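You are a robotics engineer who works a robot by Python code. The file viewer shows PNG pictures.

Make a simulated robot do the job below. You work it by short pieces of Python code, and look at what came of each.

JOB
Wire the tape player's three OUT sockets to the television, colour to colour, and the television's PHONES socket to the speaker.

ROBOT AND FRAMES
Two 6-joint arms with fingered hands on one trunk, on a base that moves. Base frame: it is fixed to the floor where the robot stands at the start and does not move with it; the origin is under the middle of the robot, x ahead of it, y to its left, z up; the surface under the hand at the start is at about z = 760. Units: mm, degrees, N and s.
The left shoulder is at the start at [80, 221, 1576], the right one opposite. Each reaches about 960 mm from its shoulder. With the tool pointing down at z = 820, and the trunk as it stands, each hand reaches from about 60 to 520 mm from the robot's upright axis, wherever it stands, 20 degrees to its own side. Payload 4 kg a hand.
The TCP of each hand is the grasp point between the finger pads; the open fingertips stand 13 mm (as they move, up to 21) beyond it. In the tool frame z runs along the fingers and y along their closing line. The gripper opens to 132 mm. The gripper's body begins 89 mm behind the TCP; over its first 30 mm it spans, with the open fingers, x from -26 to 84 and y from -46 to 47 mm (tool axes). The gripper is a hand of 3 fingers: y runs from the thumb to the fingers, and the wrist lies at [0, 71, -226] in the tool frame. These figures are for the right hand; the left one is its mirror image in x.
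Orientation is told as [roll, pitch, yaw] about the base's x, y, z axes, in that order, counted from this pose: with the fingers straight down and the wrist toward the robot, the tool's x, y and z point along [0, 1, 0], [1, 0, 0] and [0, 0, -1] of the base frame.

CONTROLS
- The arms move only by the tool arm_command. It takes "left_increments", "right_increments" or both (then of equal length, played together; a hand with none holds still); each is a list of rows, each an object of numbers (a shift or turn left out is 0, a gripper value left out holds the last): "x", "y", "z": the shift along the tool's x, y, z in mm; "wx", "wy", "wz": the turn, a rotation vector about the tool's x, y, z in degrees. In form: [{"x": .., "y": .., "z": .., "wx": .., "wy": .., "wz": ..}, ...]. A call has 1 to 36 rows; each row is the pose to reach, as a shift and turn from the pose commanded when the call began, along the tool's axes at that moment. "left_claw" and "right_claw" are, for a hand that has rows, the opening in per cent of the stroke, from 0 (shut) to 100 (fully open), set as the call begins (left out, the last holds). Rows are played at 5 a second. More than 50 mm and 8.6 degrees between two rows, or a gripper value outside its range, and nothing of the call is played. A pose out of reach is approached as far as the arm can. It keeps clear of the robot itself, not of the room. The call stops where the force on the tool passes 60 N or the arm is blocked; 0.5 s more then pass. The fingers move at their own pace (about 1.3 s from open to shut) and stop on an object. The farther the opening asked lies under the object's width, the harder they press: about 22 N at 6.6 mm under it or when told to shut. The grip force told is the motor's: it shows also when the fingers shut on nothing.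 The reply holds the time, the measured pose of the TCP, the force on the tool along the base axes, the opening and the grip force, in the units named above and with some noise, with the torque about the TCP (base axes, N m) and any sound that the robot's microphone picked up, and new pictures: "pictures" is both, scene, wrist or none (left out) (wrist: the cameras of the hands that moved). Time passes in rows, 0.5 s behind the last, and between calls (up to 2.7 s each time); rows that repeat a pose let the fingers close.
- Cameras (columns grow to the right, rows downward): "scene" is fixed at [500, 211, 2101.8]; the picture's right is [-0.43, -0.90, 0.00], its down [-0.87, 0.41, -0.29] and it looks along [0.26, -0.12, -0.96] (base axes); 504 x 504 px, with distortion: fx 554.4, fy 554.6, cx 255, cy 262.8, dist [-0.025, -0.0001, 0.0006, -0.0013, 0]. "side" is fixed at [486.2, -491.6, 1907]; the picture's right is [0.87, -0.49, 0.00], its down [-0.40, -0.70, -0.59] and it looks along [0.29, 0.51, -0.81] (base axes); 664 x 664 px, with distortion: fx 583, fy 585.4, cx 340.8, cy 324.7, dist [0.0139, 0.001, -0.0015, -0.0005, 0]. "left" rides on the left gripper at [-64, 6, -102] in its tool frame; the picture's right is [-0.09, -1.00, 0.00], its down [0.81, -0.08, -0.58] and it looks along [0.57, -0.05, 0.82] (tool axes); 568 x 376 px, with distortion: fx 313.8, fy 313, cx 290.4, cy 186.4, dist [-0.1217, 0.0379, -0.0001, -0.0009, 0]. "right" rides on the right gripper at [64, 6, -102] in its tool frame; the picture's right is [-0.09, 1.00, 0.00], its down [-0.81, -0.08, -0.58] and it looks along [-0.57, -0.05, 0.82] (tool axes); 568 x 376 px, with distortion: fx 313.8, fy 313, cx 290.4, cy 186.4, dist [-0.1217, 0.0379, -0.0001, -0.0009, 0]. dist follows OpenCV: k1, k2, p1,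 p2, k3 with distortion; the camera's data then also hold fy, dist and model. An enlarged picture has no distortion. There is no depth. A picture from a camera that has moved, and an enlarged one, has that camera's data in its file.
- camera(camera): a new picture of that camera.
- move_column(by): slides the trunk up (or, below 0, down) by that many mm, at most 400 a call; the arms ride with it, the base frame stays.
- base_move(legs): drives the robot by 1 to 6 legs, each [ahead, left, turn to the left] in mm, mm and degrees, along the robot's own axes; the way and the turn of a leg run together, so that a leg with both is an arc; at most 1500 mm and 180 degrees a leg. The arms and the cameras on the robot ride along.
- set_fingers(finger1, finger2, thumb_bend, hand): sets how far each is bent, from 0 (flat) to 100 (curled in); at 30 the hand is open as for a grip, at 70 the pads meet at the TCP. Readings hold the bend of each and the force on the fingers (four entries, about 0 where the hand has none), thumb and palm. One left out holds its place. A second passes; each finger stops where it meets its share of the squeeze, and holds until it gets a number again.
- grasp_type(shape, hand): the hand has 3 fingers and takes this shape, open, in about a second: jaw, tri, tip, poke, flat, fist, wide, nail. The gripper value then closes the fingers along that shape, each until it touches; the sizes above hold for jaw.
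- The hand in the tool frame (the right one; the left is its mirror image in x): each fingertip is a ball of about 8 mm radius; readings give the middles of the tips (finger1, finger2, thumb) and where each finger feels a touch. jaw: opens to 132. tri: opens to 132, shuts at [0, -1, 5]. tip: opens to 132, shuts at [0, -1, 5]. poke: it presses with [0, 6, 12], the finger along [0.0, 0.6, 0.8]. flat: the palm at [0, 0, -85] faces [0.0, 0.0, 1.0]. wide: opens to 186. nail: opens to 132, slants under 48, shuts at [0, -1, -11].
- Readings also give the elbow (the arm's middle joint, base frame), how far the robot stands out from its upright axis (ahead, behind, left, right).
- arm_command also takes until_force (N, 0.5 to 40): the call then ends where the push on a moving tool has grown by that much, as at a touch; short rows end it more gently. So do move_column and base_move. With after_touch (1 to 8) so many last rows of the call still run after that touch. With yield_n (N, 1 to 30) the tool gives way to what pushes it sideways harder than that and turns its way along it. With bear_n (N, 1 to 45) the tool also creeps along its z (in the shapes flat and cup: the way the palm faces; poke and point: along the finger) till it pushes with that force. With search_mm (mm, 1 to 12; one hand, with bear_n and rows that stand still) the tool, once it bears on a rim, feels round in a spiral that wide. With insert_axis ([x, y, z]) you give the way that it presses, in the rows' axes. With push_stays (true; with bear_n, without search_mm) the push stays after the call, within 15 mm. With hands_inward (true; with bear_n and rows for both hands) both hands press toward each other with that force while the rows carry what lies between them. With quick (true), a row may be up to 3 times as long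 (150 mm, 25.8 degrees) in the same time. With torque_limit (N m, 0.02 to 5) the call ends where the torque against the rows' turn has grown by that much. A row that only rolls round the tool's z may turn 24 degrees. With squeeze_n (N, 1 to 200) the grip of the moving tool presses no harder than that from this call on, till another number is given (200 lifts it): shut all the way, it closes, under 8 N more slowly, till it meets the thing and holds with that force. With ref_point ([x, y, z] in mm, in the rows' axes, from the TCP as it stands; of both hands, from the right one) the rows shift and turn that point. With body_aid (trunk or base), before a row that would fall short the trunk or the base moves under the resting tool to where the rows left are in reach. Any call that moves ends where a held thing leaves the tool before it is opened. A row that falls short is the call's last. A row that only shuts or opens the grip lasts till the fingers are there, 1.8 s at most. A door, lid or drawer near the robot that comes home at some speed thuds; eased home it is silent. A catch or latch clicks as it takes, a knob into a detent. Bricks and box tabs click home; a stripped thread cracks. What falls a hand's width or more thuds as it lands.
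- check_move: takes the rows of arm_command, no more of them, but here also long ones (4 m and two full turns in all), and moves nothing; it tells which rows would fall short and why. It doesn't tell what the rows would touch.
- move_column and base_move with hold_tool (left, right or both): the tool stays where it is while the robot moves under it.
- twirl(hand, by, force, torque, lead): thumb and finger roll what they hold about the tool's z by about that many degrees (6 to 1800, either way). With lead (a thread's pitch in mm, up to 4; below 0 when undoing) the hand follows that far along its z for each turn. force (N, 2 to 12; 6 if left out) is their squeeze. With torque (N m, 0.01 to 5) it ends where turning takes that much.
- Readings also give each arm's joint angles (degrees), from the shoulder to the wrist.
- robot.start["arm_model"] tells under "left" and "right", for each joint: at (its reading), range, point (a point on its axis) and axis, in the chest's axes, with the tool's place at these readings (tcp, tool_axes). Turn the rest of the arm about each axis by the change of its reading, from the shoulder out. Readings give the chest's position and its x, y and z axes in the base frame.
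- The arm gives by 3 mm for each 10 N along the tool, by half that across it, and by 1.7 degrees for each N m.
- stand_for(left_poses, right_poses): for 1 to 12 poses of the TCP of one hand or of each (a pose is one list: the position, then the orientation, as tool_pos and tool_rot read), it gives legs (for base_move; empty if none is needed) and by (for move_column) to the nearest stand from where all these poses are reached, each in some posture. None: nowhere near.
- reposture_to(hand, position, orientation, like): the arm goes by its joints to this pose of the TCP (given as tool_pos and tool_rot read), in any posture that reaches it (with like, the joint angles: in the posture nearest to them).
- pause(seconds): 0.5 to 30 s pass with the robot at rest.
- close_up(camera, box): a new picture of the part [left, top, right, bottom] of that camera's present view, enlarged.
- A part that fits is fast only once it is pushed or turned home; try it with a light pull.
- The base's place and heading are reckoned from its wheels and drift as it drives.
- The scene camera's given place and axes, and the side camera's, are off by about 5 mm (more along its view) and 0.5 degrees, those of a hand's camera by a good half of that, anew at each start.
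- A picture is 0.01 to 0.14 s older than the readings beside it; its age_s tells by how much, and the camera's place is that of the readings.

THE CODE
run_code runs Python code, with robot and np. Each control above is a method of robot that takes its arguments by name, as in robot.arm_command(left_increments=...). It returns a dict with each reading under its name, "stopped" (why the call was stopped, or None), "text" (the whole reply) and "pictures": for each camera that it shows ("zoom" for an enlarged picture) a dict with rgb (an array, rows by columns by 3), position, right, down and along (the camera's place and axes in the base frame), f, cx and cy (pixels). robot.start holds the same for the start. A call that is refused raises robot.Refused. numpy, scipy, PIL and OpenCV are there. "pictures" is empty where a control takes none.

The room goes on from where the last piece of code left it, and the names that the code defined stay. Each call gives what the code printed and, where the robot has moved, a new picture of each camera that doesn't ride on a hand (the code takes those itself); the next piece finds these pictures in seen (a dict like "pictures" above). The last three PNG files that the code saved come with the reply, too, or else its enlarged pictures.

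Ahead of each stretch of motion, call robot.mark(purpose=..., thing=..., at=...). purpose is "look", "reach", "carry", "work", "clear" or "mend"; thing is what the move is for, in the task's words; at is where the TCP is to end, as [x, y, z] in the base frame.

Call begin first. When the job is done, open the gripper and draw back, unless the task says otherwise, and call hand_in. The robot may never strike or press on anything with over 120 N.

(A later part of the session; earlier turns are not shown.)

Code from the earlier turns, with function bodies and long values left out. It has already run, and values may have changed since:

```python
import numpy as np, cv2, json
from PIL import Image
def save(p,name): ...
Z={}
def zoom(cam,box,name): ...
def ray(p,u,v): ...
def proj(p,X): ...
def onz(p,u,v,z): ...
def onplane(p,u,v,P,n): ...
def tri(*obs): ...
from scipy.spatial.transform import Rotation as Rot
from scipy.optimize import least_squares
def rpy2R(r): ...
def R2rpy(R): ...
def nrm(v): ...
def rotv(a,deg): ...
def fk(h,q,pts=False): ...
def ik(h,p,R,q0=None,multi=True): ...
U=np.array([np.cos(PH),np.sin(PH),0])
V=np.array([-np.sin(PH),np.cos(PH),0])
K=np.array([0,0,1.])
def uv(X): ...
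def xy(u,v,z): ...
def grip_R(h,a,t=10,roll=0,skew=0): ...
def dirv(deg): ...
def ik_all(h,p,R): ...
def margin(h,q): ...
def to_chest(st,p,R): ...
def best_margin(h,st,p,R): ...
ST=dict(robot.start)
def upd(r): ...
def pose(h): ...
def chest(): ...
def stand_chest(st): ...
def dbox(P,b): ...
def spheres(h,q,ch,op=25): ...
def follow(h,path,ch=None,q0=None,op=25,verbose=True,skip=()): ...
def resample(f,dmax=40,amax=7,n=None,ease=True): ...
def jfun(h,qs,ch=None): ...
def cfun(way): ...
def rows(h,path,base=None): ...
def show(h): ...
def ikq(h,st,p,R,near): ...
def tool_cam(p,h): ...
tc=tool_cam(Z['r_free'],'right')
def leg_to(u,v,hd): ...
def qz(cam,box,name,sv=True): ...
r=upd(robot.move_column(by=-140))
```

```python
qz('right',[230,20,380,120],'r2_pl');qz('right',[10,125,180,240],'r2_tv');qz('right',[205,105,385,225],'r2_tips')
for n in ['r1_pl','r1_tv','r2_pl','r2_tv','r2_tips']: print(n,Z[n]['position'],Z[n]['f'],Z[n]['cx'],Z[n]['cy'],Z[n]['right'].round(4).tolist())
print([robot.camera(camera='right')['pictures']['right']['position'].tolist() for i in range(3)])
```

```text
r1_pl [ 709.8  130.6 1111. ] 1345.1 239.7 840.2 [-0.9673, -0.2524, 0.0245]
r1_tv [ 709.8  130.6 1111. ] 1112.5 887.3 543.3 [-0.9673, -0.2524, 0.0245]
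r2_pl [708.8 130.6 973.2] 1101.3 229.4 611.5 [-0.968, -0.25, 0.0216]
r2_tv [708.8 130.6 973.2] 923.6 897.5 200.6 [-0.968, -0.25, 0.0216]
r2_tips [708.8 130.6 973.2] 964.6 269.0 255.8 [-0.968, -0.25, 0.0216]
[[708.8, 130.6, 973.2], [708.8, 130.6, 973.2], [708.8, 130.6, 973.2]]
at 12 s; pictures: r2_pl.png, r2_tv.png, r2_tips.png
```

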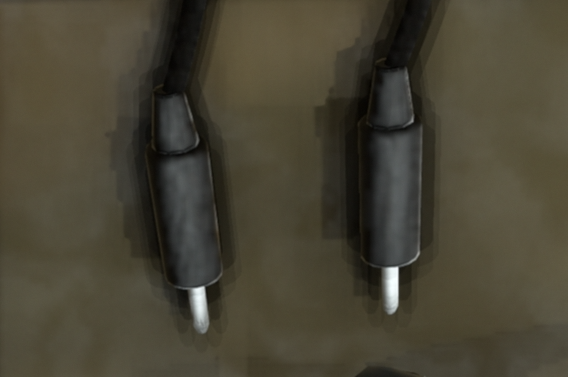

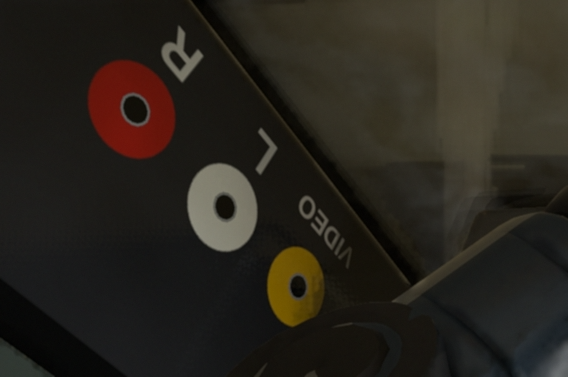

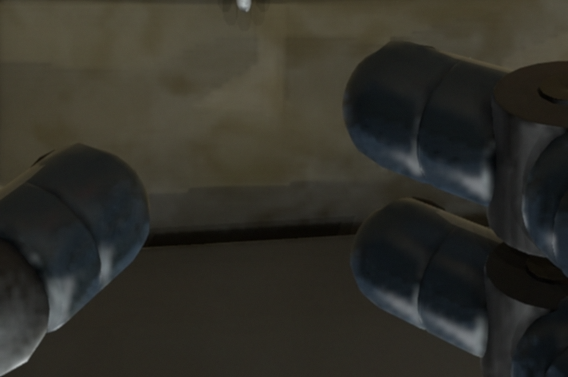

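```python
def tcam(p,ps):
    P,R=ps;q=dict(p);q['position']=R.T@(p['position']-P)
    for k in('right','down','along'): q[k]=R.T@p[k]
    return q
np.set_printoptions(precision=3)
for p,ps in [(Z['r1_pl'],Z['r1_pl']['pose']),(Z['r2_pl'],Z['r2_pl']['pose']),(robot.start['pictures']['right'],(np.array(robot.start['right_tool_pos']),rpy2R(robot.start['right_tool_rot']))),(robot.start['pictures']['left'],(np.array(robot.start['left_tool_pos']),rpy2R(robot.start['left_tool_rot'])))]:
    q=tcam(p,ps);print(q['position'],q['right'],q['along'])
np.set_printoptions(precision=2)
q=tcam(Z['r2_tips'],pose('right'));print(proj(q,[[12,21.2,5],[-12,21.2,5],[0,-22.2,4.5]]))
H={'blkA tip':(('r1_pl',207,186),('r2_pl',202,333)),'blkB tip':(('r1_pl',371,167),('r2_pl',390,314)),
'tvR':(('r1_tv',240,106),('r2_tv',135,109)),'tvW':(('r1_tv',298,214),('r2_tv',225,206)),'tvY':(('r1_tv',348,308),('r2_tv',298,286))}
for k,v in H.items():
    X,e=tri(*v);print(k,uv(X),e)
for n,(a,b) in {'tip':(202,333),'front':(194,280),'rear':(177,146),'relief':(171,90),'L':(150,200),'R':(214,200)}.items(): print(n,uv(onz(Z['r2_pl'],a,b,766)))
```

```text
[  62.643    7.407 -102.814] [-0.094  0.996 -0.002] [-0.574 -0.053  0.817]
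[  62.999    6.535 -102.902] [-0.096  0.995 -0.   ] [-0.573 -0.055  0.818]
[  64.581    6.118 -103.898] [-0.093  0.996 -0.001] [-0.576 -0.053  0.816]
[ -62.692    6.391 -103.391] [-0.091 -0.996 -0.001] [ 0.574 -0.053  0.817]
[[430.13  75.75]
 [430.27 239.24]
 [ 95.65 192.11]]
blkA tip [724.01   9.03 770.8 ] [0.6, 0.6]
blkB tip [684.13   9.37 769.6 ] [0.7, 0.7]
tvR [896.18   4.57 807.68] [0.4, 0.4]
tvW [896.39  38.11 807.38] [0.5, 0.5]
tvY [896.57  71.77 807.4 ] [0.5, 0.5]
tip [724.93  11.99 766.  ]
front [725.13  -0.79 766.  ]
rear [724.98 -29.01 766.  ]
relief [724.72 -39.34 766.  ]
L [731.64 -18.98 766.  ]
R [719.15 -17.63 766.  ]
at 12 s; pictures: none, as the robot has not moved
```

```python
# nominal hand-camera pose in the tool frame, and a correction fitted to the fingertips
CAMN={'right':dict(position=np.array([63.4,6.4,-103.2]),right=nrm([-.094,.9956,-.001]),along=nrm([-.5745,-.0535,.817])),
      'left':dict(position=np.array([-63.4,6.4,-103.2]),right=nrm([-.094,-.9956,-.001]),along=nrm([.5745,-.0535,.817]))}
for h,c in CAMN.items():
    c['right']=nrm(c['right']-c['along']*(c['right']@c['along']));c['down']=np.cross(c['along'],c['right'])
CAL={'right':np.zeros(6),'left':np.zeros(6)}
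def incam(p,h,cal=None):   # picture p with its camera expressed in the tool frame
    cal=CAL[h] if cal is None else cal;q=dict(p);c=CAMN[h];D=Rot.from_rotvec(np.radians(cal[3:])).as_matrix()
    q['position']=c['position']+cal[:3]
    for k in('right','down','along'): q[k]=D@c[k]
    return q
def campose(p,h):   # tool pose implied by the picture's own camera data
    c=CAMN[h];R=Rot.from_matrix(np.stack([p['right'],p['down'],p['along']],1)@np.stack([c['right'],c['down'],c['along']],1).T).as_matrix()
    return p['position']-R@c['position'],R
def wcam(p,h,cal=None):
    P,R=campose(p,h);q=incam(p,h,cal);q['position']=P+R@q['position']
    for k in('right','down','along'): q[k]=R@q[k]
    return q
tips=np.array([[12,21.2,5],[-12,21.2,5],[0,-22.2,4.5]])
obs=np.array([[408,105],[410,256],[88,205.]])
def res(c): return np.r_[((proj(incam(Z['r2_tips'],'right',c),tips)-obs)/4).ravel(),c[:3]/2.5,c[3:]/.3]
s=least_squares(res,np.zeros(6));print(s.x,s.fun);CAL['right']=s.x
def draw(p,name,pts=(),lines=(),balls=(),gain=1.,scale=1):
    im=np.clip(255*(p['rgb']/255.*gain)**(1/1.3 if gain>1 else 1),0,255).astype(np.uint8);im=cv2.resize(im,None,fx=scale,fy=scale,interpolation=cv2.INTER_CUBIC)
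    f=lambda a:tuple(int(round(((b+.5)*scale-.5)*16)) for b in a)
    for X in pts: cv2.drawMarker(im,tuple(int(round(b/16)) for b in f(proj(p,X)[0])),(255,0,255),cv2.MARKER_CROSS,9,1)
    for L in lines:
        a=proj(p,L)
        for i in range(len(a)-1): cv2.line(im,f(a[i]),f(a[i+1]),(0,255,255),1,cv2.LINE_AA,4)
    for X,r_ in balls:
        d=nrm(np.array(X)-p['position']);e1=nrm(np.cross(d,p['down']));e2=np.cross(d,e1);t=np.linspace(0,2*np.pi,40)
        a=proj(p,X+r_*(np.outer(np.cos(t),e1)+np.outer(np.sin(t),e2)))
        for i in range(len(a)-1): cv2.line(im,f(a[i]),f(a[i+1]),(0,255,0),1,cv2.LINE_AA,4)
    Image.fromarray(im).save(name)
draw(incam(Z['r2_tips'],'right'),'o.png',balls=[(t,8) for t in tips],gain=2,scale=2)
qz('side',[200,265,310,375],'s_w');qz('scene',[190,290,290,390],'c_w');
```

```text
[ 3.66  2.14 -1.8   0.02  0.05 -0.15] [ 0.35 -1.24  0.19 -0.01 -0.4   1.16  1.46  0.86 -0.72  0.07  0.18 -0.5 ]
at 12 s; pictures: o.png, s_w.png, c_w.png
```

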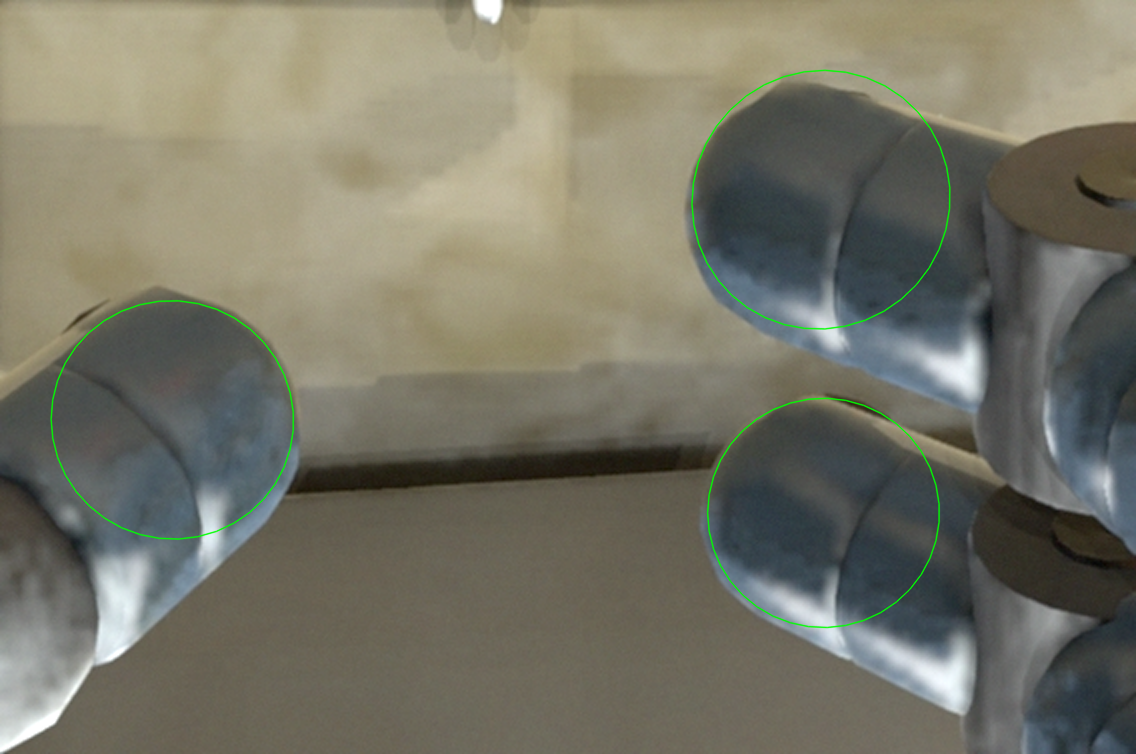

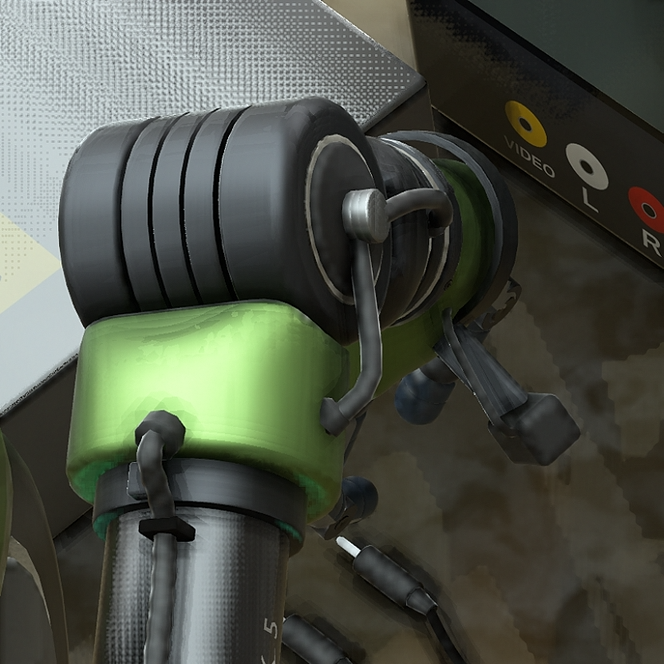

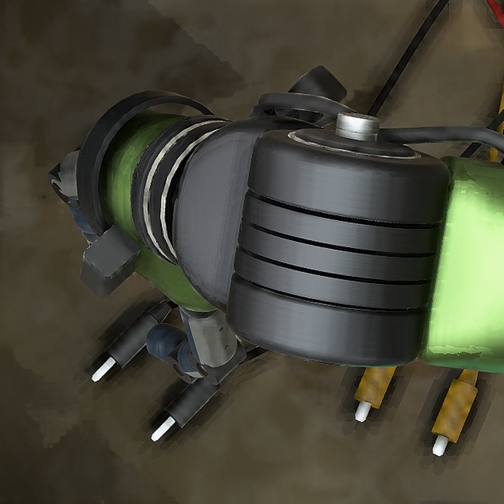

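```python
ps1=(xy(426.39,-95.39,1021.9),rpy2R([-11.7,-0.1,179.7]))
a=tcam(Z['s_rh2'],ps1);b=tcam(Z['c_w'],pose('right'));c=tcam(Z['s_w'],pose('right'))
print('block',tri((a,155,95),(b,95,272)))
print('cam',tri((a,325,600),(b,318,88),(c,535,428)))
print('barrel ends',tri((b,356,124),(c,365,213)))
for nm,p in(('a',a),('b',b),('c',c)): print(nm,proj(p,[[0,71,-226],[0,0,-112],[64,6,-102]]))
print(onplane(b,95,272,[0,0,-130],np.array([0,0,1.])),onplane(b,95,272,[0,0,-150],np.array([0,0,1.])),onplane(b,95,272,[0,0,-110],np.array([0,0,1.])))
for k,v in H.items():
    X,e=tri(*[(wcam(Z[n],'right'),x,y) for n,x,y in v]);print(k,uv(X),e)
```

```text
block (array([ -45.74,    1.3 , -138.84]), [1.3, 1.3])
cam (array([  76.31,    7.97, -128.11]), [1.3, 0.8, 1.4])
barrel ends (array([  32.32,   44.85, -248.55]), [0.8, 0.8])
a [[-222.51  276.06]
 [ 254.42  309.02]
 [ 341.38  579.95]]
b [[335.64 251.92]
 [167.98 211.  ]
 [286.86 126.3 ]]
c [[214.77 237.63]
 [374.64 282.63]
 [501.91 433.58]]
[ -43.12    1.09 -130.  ] [ -48.2     4.46 -150.  ] [ -38.04   -2.28 -110.  ]
blkA tip [721.76   4.66 772.13] [0.5, 0.5]
blkB tip [681.96   4.81 771.06] [0.6, 0.6]
tvR [893.99   0.92 808.68] [0.3, 0.3]
tvW [894.09  34.44 808.39] [0.4, 0.4]
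tvY [894.16  68.08 808.4 ] [0.5, 0.5]
at 12 s; pictures: none, as the robot has not moved
```

```python
CMD={}
def go(h,way,claw=None,dmax=40,amax=7,n=None,ease=True,check=True,pics='none',f=None,op=25,**kw):
    base=CMD.get(h) or pose(h)
    path=resample(f or cfun([base]+list(way)),dmax,amax,n,ease)
    if check: follow(h,path,op=op)
    a={h+'_increments':rows(h,path,base)}
    if claw is not None: a[h+'_claw']=claw
    r=upd(robot.arm_command(pictures=pics,**a,**kw));CMD[h]=None;show(h)
    if r['stopped'] or 'sound' in r['text']: print(r['text'])
    return r
def hpic(h,name=None):
    p=robot.camera(camera=h)['pictures'][h];Z[name or h]=p;return p
def sync(h):
    CMD[h]=campose(hpic(h),h);return CMD[h]
print([uv(a) for a in (campose(Z['r2'],'right')[0],pose('right')[0])])
Rg=grip_R('right',dirv(90),14,3);Pg=xy(721.5,-30.3,781)
robot.mark(purpose='reach',thing='black cable plug for PHONES',at=Pg.tolist())
sync('right');go('right',[(Pg+K*22,Rg)],dmax=25)
print(uv(sync('right')[0]))
p=qz('right',[190,60,410,230],'r3');
```

```text
[array([717.32, -36.85, 884.87]), array([717.25, -37.15, 885.2 ])]
  right 5 rows; joint margin 38 at row 0 min|q6| 54 end [ -37.   -0.   91.  -16.  -54. -132.] {'table:tip': (24, 4), 'table:finger': (46, 4)}
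right uv [720.48 -30.03 802.8 ] rpy [-13.9, -2.9, -160.0] F [-0.42 -0.27  0.  ] M [ 0.01 -0.01 -0.03] open 24.9 grip 0.0 q [-37.5, -0.9, 0.0, 91.4, -16.0, -54.2, -131.8]
   tips [[12.4, 21.0, 5.3], [-12.3, 21.4, 4.5], [0.2, -22.4, 5.5]] ff [0.0, 0.1, 0.0, 0.0, 0.0, 0.0] bend [62.0, 62.0, 62.0] stopped None
[721.58 -30.99 801.76]
at 13 s; pictures: scene, side, r3.png
```

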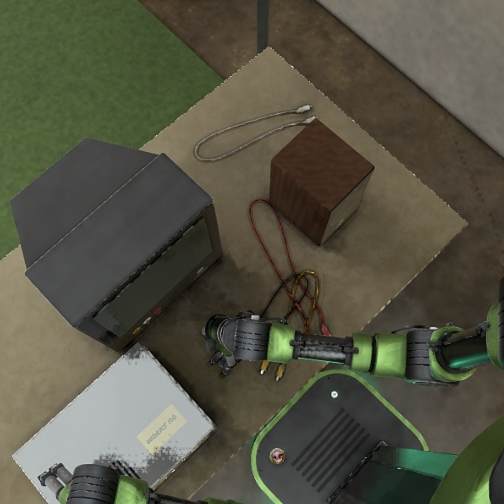

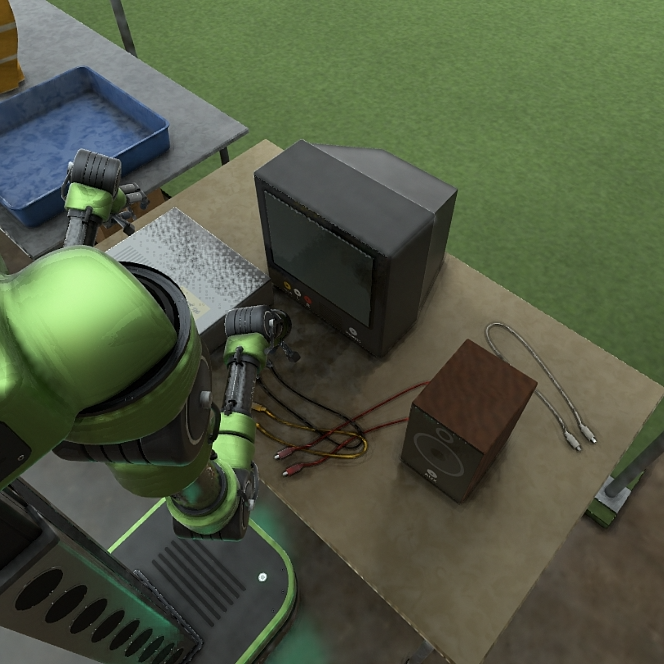

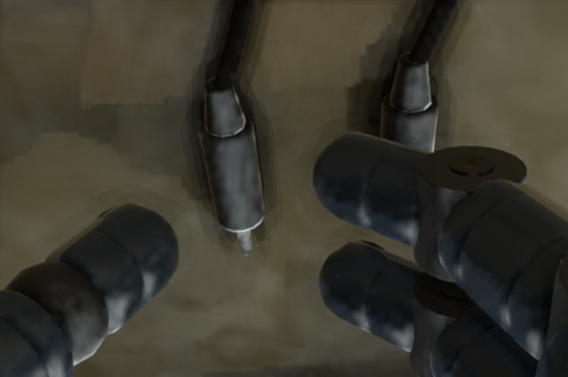

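```python
W=lambda n,h='right':wcam(Z[n],h)
tipA=tri((W('r2_pl'),202,333),(W('r3'),246,255),(W('r1_pl'),207,186));rearA=tri((W('r2_pl'),171,90),(W('r3'),222,83))
print(uv(tipA[0]),tipA[1],uv(rearA[0]),rearA[1])
PL={'jack':dict(Lp=12,rp=1.75,Lb=28,rb=6,Lr=10,r1=4.5,r2=3),'rca':dict(Lp=8,rp=2.7,Lb=27,rb=7,Lr=10,r1=5,r2=3)}
def plug_lines(p,tip,a,m):
    a=nrm(a);e1=nrm(np.cross(a,tip-p['position']));e2=np.cross(a,e1);t=np.linspace(0,2*np.pi,30);L=[]
    ring=lambda s,r:tip-a*s+r*(np.outer(np.cos(t),e1)+np.outer(np.sin(t),e2))
    s1=m['Lp'];s2=s1+m['Lb'];s3=s2+m['Lr']
    L+=[ring(s1,m['rb']),ring(s2,m['rb']),ring(s3,m['r2']),ring(m['rp'],m['rp'])]
    for sg in(1,-1):
        L+=[np.array([tip,tip-a*m['rp']+sg*e1*m['rp'],tip-a*s1+sg*e1*m['rp']]),np.array([tip-a*s1+sg*e1*m['rb'],tip-a*s2+sg*e1*m['rb']]),np.array([tip-a*s2+sg*e1*m['r1'],tip-a*s3+sg*e1*m['r2']])]
    return L
for n in('r3','r2_pl'):
    draw(W(n),'o_'+n+'.png',lines=plug_lines(W(n),tipA[0],tipA[0]-rearA[0],PL['jack']),gain=2,scale=2)
```

```text
[722.73   7.34 766.37] [0.8, 1.4, 1.3] [723.51 -40.31 759.  ] [0.4, 0.4]
at 13 s; pictures: o_r3.png, o_r2_pl.png
```

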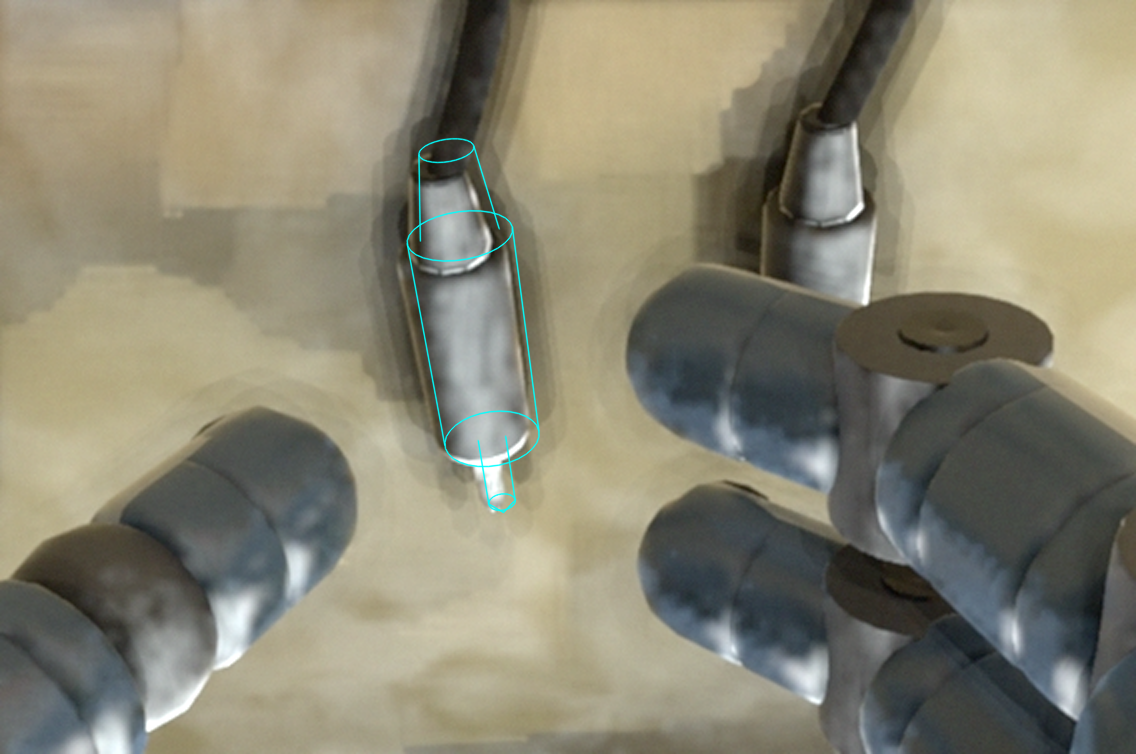

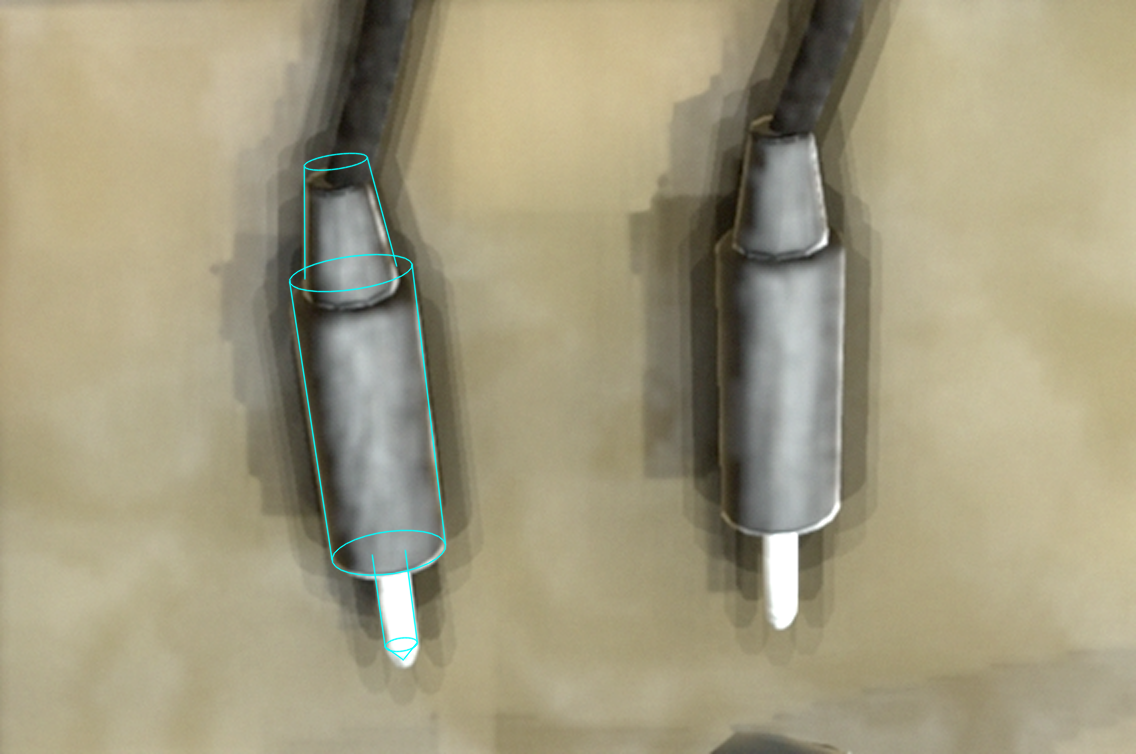

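```python
p0,R_=CMD['right']
r=go('right',[(np.r_[(p0+U*0.5+V*0.7)[:2],770.],R_)],dmax=3,ease=False,until_force=2,check=False)
print(uv(sync('right')[0]))
p=qz('right',[200,90,400,230],'r4',False)
tp=np.array(ST['right_fingertips'])
draw(incam(p,'right'),'o.png',gain=2,scale=2)
```

```text
right uv [721.44 -29.74 777.1 ] rpy [-14.0, -3.0, -160.0] F [ 0.38  1.03 -0.5 ] M [0.01 0.02 0.01] open 25.2 grip 0.0 q [-37.6, -0.1, 0.0, 86.3, -17.0, -50.1, -130.1]
   tips [[12.4, 21.0, 5.3], [-12.3, 21.4, 4.5], [0.2, -22.4, 5.5]] ff [0.0, 0.0, 0.0, 0.0, 0.1, 0.0] bend [62.0, 62.0, 62.0] stopped stopped in row 11 (right hand): the force on the tool changed by as much as was asked; the commanded pose now lies on the row's line, as far along as the tool got
clock: 16.1
left_tool_pos: [559.9, 599.9, 987.5]
left_tool_rot: [31.7, -32.1, -1.5]
left_force: [0.5, -0.2, -0.3]
left_moment: [0.01, 0.02, -0.01]
left_opening: 27.1
left_finger_force: 0.1
left_shape: jaw
left_bend: [62.0, 62.0, 62.0]
left_finger forces: [0.0, 0.0, 0.0, 0.1, 0.0, 0.1]
left_fingertips: [[-12.4, 21.5, 5.6], [11.9, 20.5, 4.6], [0.2, -22.2, 4.3]]
left_joint angles: [27.8, -5.2, 0.0, 123.8, -25.3, -105.7, -40.2]
left_elbow: [299.8, 245.7, 1058.1]
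right_tool_pos: [688.1, 218.8, 777.1]
right_tool_rot: [-14.0, -3.0, -160.0]
right_force: [0.0, 1.1, -0.5]
right_moment: [0.0, 0.02, 0.01]
right_opening: 25.2
right_finger_force: 0.0
right_shape: jaw
right_bend: [62.0, 62.0, 62.0]
right_finger forces: [0.0, 0.0, 0.0, 0.0, 0.1, 0.0]
right_fingertips: [[12.4, 21.0, 5.3], [-12.3, 21.4, 4.5], [0.2, -22.4, 5.5]]
right_joint angles: [-37.6, -0.1, 0.0, 86.3, -17.0, -50.1, -130.1]
right_elbow: [470.0, -139.6, 1061.7]
right joints allow a turn about the tool's z of: [320.0, -20.0]
trunk travel left (down, up): [-689.0, 151.0]
robot x, y, heading: [296.0, 10.5, 20.0]
stands out: [505.0, 290.0, 488.0, 320.0]
chest position: [299.8, 10.8, 1435.5]
chest axes: [[0.9392, 0.3434, -0.0017], [-0.3434, 0.9392, -0.0008], [0.0013, 0.0014, 1.0]]
stopped in row 11 (right hand): the force on the tool changed by as much as was asked; the commanded pose now lies on the row's line, as far along as the tool got
[721.55 -30.67 776.5 ]
at 16 s; pictures: scene, side, o.png
```

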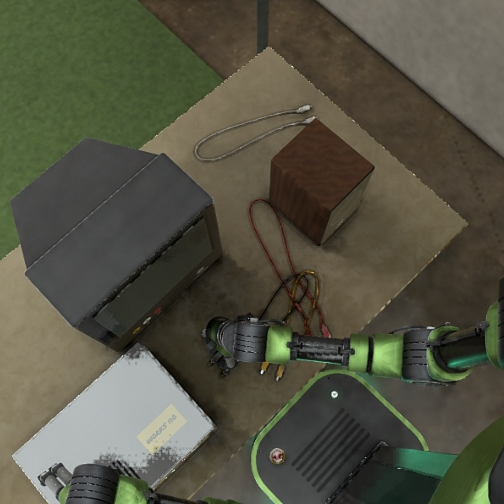

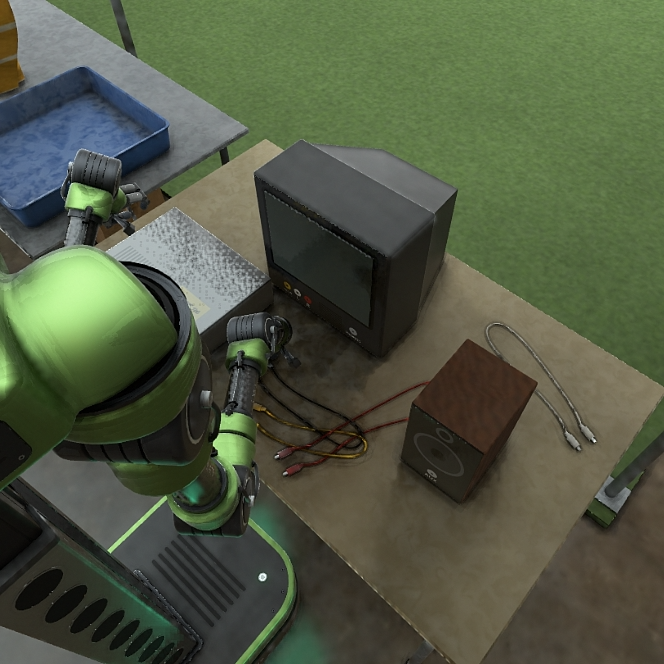

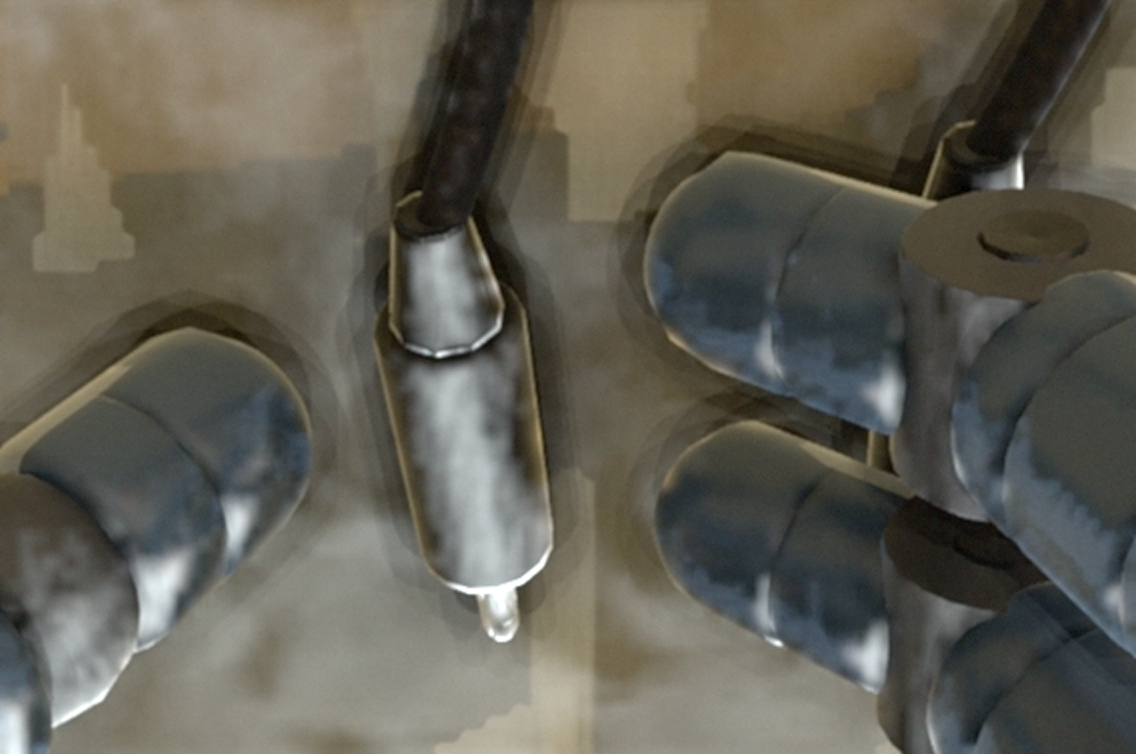

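```python
w=W('r4');tip=onz(w,250,319.5,766.5);rear=onz(w,217,107,766.5);print(uv(tip),uv(rear),np.linalg.norm(tip-rear))
P,R=CMD['right'];print('tips',uv(P+tp@R.T))
draw(w,'o.png',lines=plug_lines(w,tip,tip-rear,PL['jack']),balls=[(P+R@t,8) for t in tips],gain=2,scale=2)
```

```text
[723.04   6.25 766.5 ] [722.99 -45.62 766.5 ] 51.867550756830376
tips [[700.18 -41.48 769.48]
 [700.09 -17.68 776.16]
 [743.64 -29.53 769.97]]
at 16 s; pictures: o.png
```

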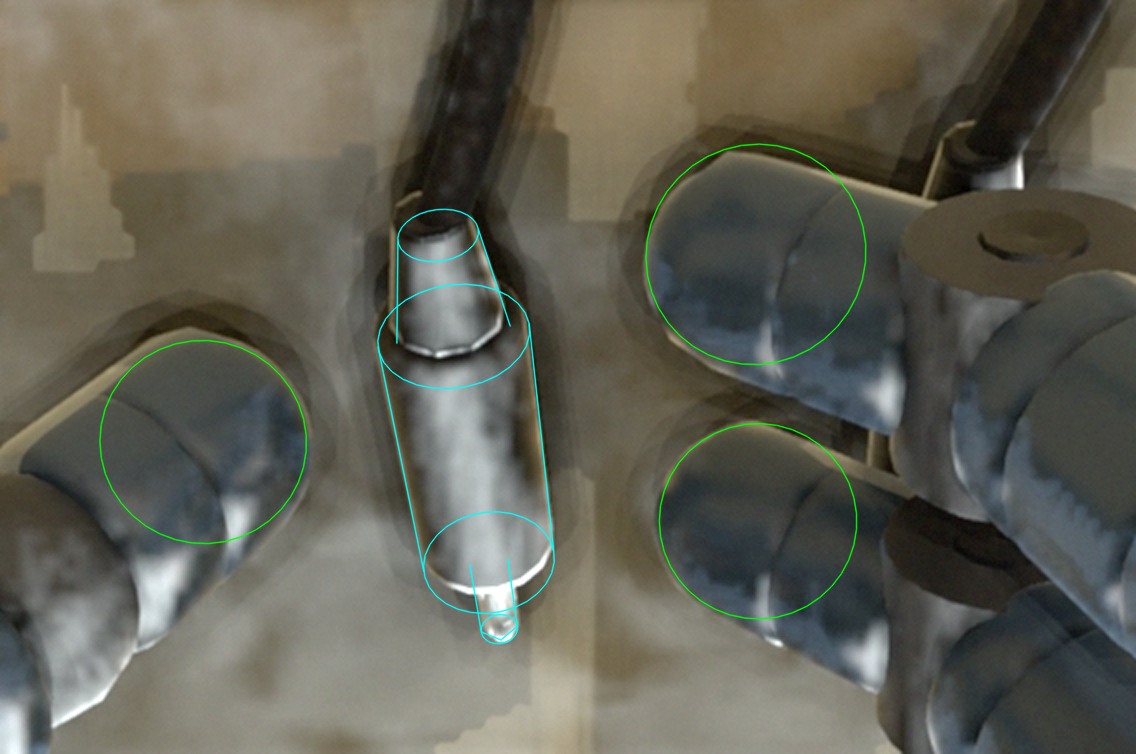

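```python
r=upd(robot.arm_command(right_increments=[{},{},{}],bear_n=3));show('right')
r=upd(robot.arm_command(right_increments=[{},{},{}],right_claw=0,squeeze_n=18));show('right');print([l for l in r['text'].split('\n') if 'touch' in l or 'sound' in l])
print(uv(sync('right')[0]))
p=qz('right',[200,90,400,230],'r5',False)
draw(incam(p,'right'),'o.png',gain=2,scale=2)
```

```text
right uv [721.25 -29.67 776.7 ] rpy [-14.0, -3.0, -160.0] F [-0.89 -0.1   3.7 ] M [-0.06  0.11  0.  ] open 27.4 grip 0.0 q [-37.6, 0.0, 0.0, 86.1, -17.0, -50.0, -130.1]
   tips [[12.4, 21.0, 5.3], [-12.3, 21.4, 4.5], [0.1, -22.2, 4.0]] ff [3.4, 0.0, 0.0, 0.0, 0.0, 0.0] bend [62.0, 62.0, 61.0] stopped None
right uv [721.32 -29.48 777.3 ] rpy [-14.0, -3.0, -160.0] F [-0.89 -0.1   4.4 ] M [0.   0.06 0.  ] open 2.4 grip 4.7 q [-37.6, 0.0, 0.0, 86.1, -17.0, -50.1, -130.2]
   tips [[11.9, 12.3, 5.5], [-11.9, 9.1, 4.9], [-0.4, -9.1, 4.8]] ff [3.5, 3.3, 0.0, 0.1, 4.3, 0.1] bend [68.0, 70.0, 71.0] stopped None
['right_touch: [[13.3, 7.8, 11.7], [-9.4, 5.4, 9.3], [1.0, -3.1, 7.8]]']
[721.53 -30.42 776.63]
at 19 s; pictures: scene, side, o.png
```

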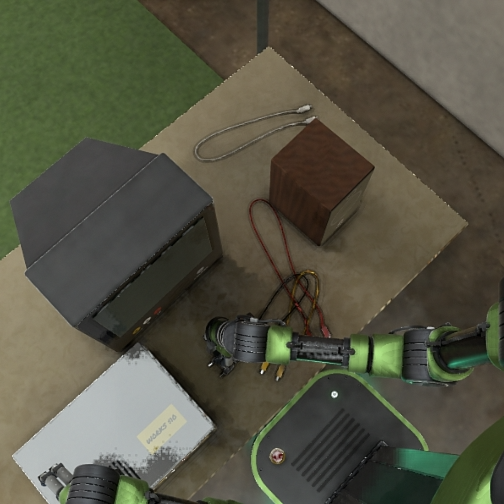

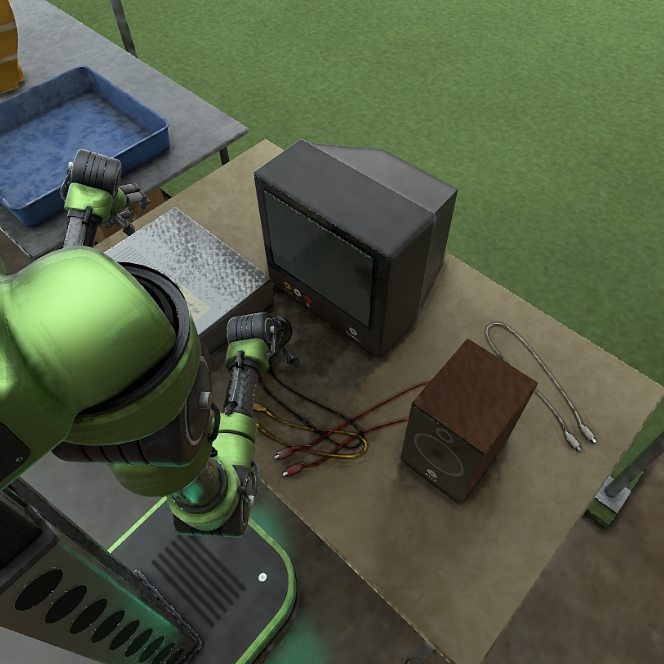

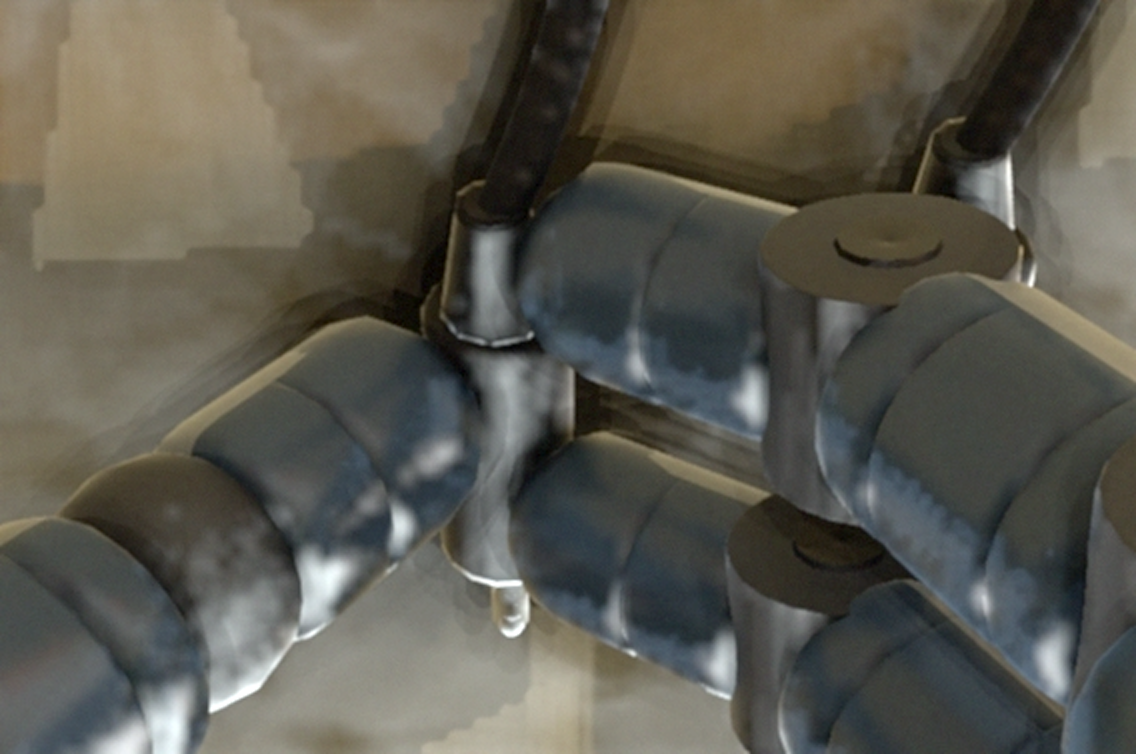

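```python
def touch(r,h='right'): print([l for l in r['text'].split('\n') if l.startswith(h+'_touch') or 'sound' in l or 'mean' in l])
r=upd(robot.pause(seconds=0.5));show('right');touch(r)
qz('scene',[195,335,245,385],'c_g');
```

```text
right uv [721.63 -29.49 777.3 ] rpy [-14.0, -2.8, -160.1] F [-0.08 -0.5   4.5 ] M [ 0.04  0.01 -0.03] open 2.3 grip 5.2 q [-37.6, -0.1, 0.0, 86.1, -16.9, -49.9, -130.2]
   tips [[11.9, 12.3, 5.5], [-11.9, 9.1, 4.9], [-0.8, -7.8, 3.5]] ff [2.1, 4.0, 0.0, 0.0, 5.6, 0.1] bend [68.0, 70.0, 71.0] stopped None
['left_mean force: [-0.16, 0.11, 0.33]', 'right_mean force: [-0.57, -0.63, 4.34]', 'right_touch: [[10.2, 6.3, 7.0], [-10.4, 5.6, 10.4], [-0.1, -2.9, 8.0]]']
at 19 s; pictures: scene, side, c_g.png
```

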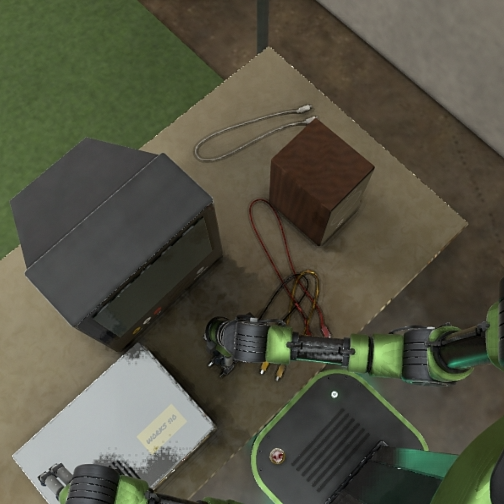

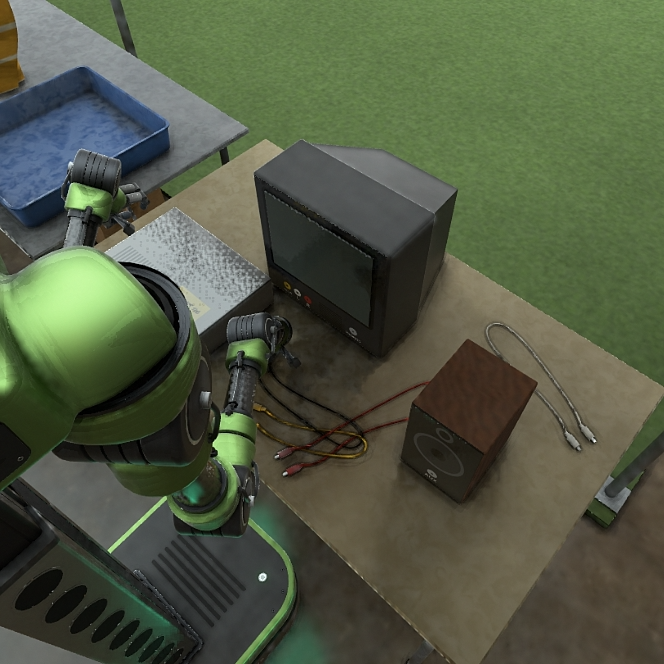

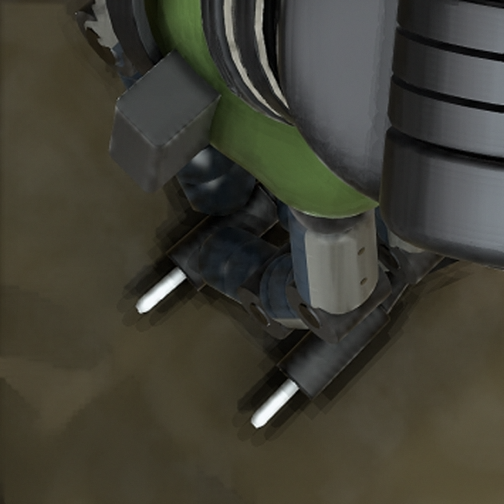

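```python
p0,R_=sync('right')
robot.mark(purpose='carry',thing='black cable plug to PHONES',at=xy(875,-140,808).tolist())
r=go('right',[(p0+K*25,R_)],dmax=7,check=False);touch(r)
print(uv(sync('right')[0]))
p=qz('right',[200,90,400,230],'r6',False)
draw(incam(p,'right'),'o.png',gain=2,scale=2)
qz('scene',[195,335,245,385],'c_g');
```

```text
right uv [720.32 -29.01 787.3 ] rpy [-13.9, -3.1, -160.0] F [-1.01  0.15 -0.2 ] M [-0.03  0.    0.01] open 0.3 grip 11.4 q [-37.7, -0.5, 0.0, 88.5, -16.6, -51.9, -130.8]
   tips [[13.0, 6.9, 4.4], [-11.8, 4.5, 3.8], [-0.1, -1.8, 2.2]] ff [0.1, 0.0, 0.0, 0.0, 0.0, 0.0] bend [71.0, 71.0, 72.0] stopped stopped in row 5 (right hand): the held thing left the tool; the commanded pose is now the measured one
clock: 20.5
left_tool_pos: [559.7, 599.7, 987.6]
left_tool_rot: [31.6, -32.1, -1.6]
left_force: [-0.1, 0.0, 0.1]
left_moment: [0.01, 0.01, 0.01]
left_opening: 27.1
left_finger_force: 0.1
left_shape: jaw
left_bend: [62.0, 62.0, 62.0]
left_finger forces: [0.0, 0.0, 0.0, 0.0, 0.0, 0.0]
left_fingertips: [[-12.4, 21.5, 5.6], [11.9, 20.5, 4.6], [0.2, -22.2, 4.3]]
left_joint angles: [27.8, -5.3, 0.0, 123.8, -25.2, -105.7, -40.2]
left_elbow: [298.7, 243.0, 1057.3]
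right_tool_pos: [686.8, 219.1, 787.3]
right_tool_rot: [-13.9, -3.1, -160.0]
right_force: [-1.0, -0.2, -0.2]
right_moment: [-0.03, -0.01, 0.01]
right_opening: 0.3
right_finger_force: 11.4
right_shape: jaw
right_bend: [71.0, 71.0, 72.0]
right_finger forces: [0.1, 0.0, 0.0, 0.0, 0.0, 0.0]
right_fingertips: [[13.0, 6.9, 4.4], [-11.8, 4.5, 3.8], [-0.1, -1.8, 2.2]]
right_joint angles: [-37.7, -0.5, 0.0, 88.5, -16.6, -51.9, -130.8]
right_elbow: [466.1, -141.1, 1062.5]
right joints allow a turn about the tool's z of: [120.0, -20.0]
trunk travel left (down, up): [-689.0, 151.0]
robot x, y, heading: [296.0, 10.5, 20.0]
stands out: [493.0, 290.0, 488.0, 320.0]
chest position: [299.2, 9.6, 1435.3]
chest axes: [[0.9392, 0.3433, -0.0016], [-0.3433, 0.9392, -0.0008], [0.0012, 0.0013, 1.0]]
stopped in row 5 (right hand): the held thing left the tool; the commanded pose is now the measured one
[]
[721.21 -29.41 787.53]
at 20 s; pictures: scene, side, o.png, c_g.png
```

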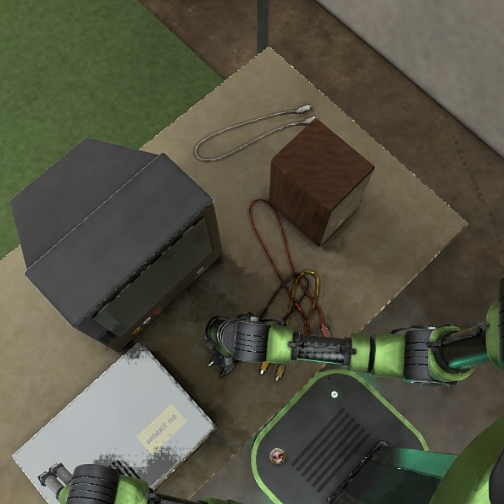

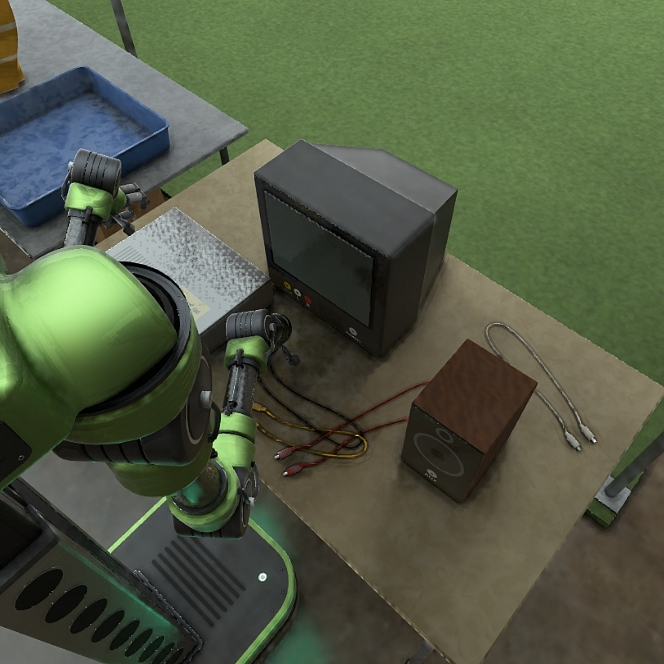

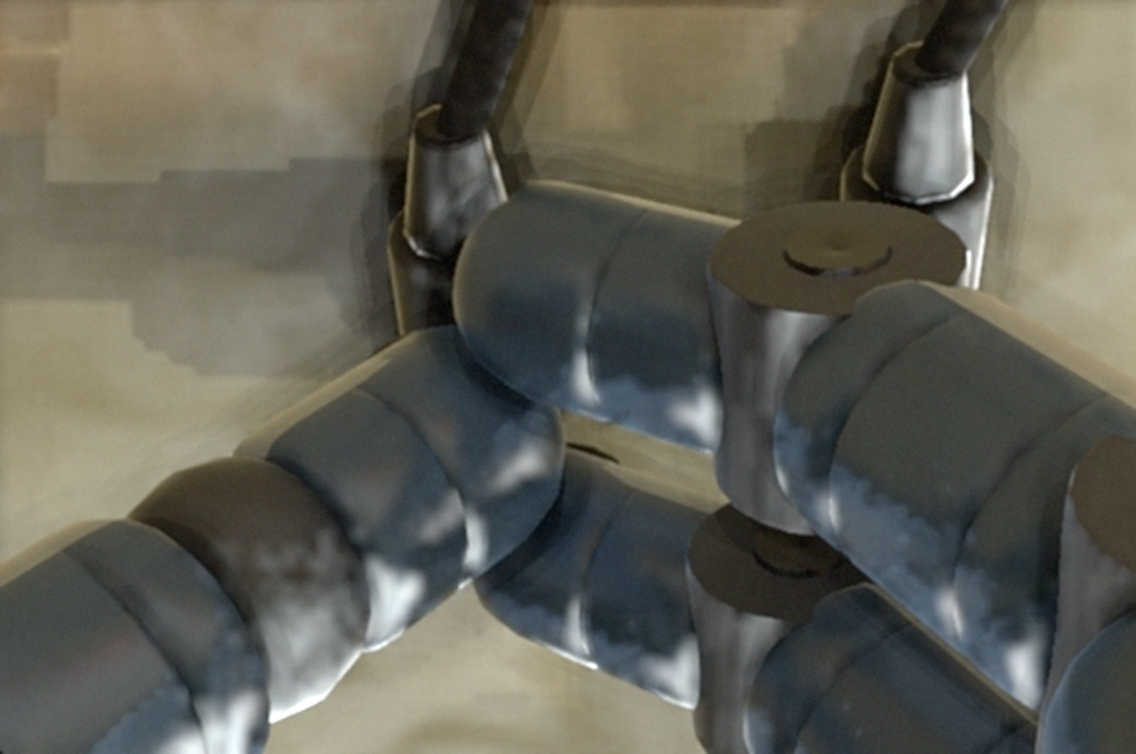

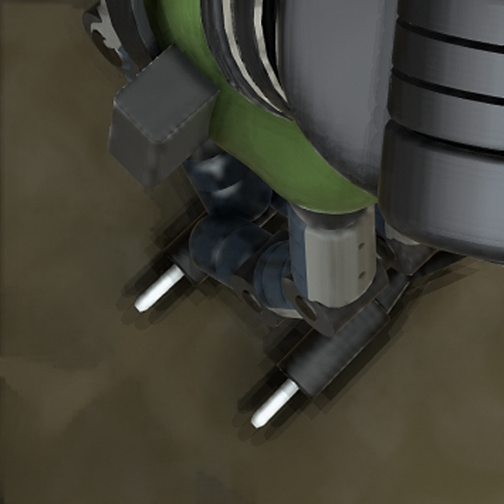

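```python
p0,R_=sync('right')
robot.mark(purpose='mend',thing='black cable plug for PHONES',at=(p0+K*28).tolist())
r=go('right',[(p0+K*28,R_)],dmax=14,check=False)
r=upd(robot.grasp_type(shape='nail',hand='right'));show('right')
p0,R_=sync('right')
r=upd(robot.arm_command(right_increments=[{},{}],right_claw=18));show('right')
p=qz('right',[140,60,460,272],'r7',False)
draw(incam(p,'right'),'o.png',gain=2,scale=2,balls=[(t,8) for t in ST['right_fingertips']])
qz('scene',[190,320,250,380],'c_g');
```

```text
right uv [721.5  -29.87 815.6 ] rpy [-13.9, -3.1, -160.0] F [-0.28  0.1   0.8 ] M [ 0.02 -0.02 -0.03] open 0.3 grip 17.9 q [-37.8, -1.0, 0.0, 93.7, -15.7, -56.4, -132.3]
   tips [[12.6, 5.7, 3.2], [-12.7, 4.3, 3.9], [-0.1, -0.3, 1.4]] ff [0.0, 0.1, 0.0, 0.1, 0.1, 0.0] bend [72.0, 72.0, 72.0] stopped None
right uv [721.62 -29.81 815.7 ] rpy [-13.8, -3.0, -160.0] F [0.45 0.37 0.5 ] M [0.   0.04 0.02] open 131.7 grip 0.2 q [-37.8, -1.0, 0.0, 93.7, -15.7, -56.4, -132.3]
   tips [[11.7, 65.5, 8.0], [-12.2, 65.5, 8.7], [-0.2, -71.2, 5.2]] ff [0.0, 0.0, 0.0, 0.0, 0.1, 0.0] bend [34.0, 34.0, 30.0] stopped None
right uv [721.62 -29.81 815.6 ] rpy [-13.9, -3.0, -160.0] F [ 0.65  0.61 -0.4 ] M [ 0.    0.   -0.03] open 23.8 grip 0.1 q [-37.8, -1.0, 0.0, 93.6, -15.7, -56.4, -132.3]
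   tips [[11.8, 19.5, -10.8], [-11.8, 20.6, -9.8], [-0.5, -21.3, -12.2]] ff [0.0, 0.0, 0.0, 0.0, 0.1, 0.1] bend [68.0, 68.0, 48.0] stopped None
at 25 s; pictures: scene, side, o.png, c_g.png
```

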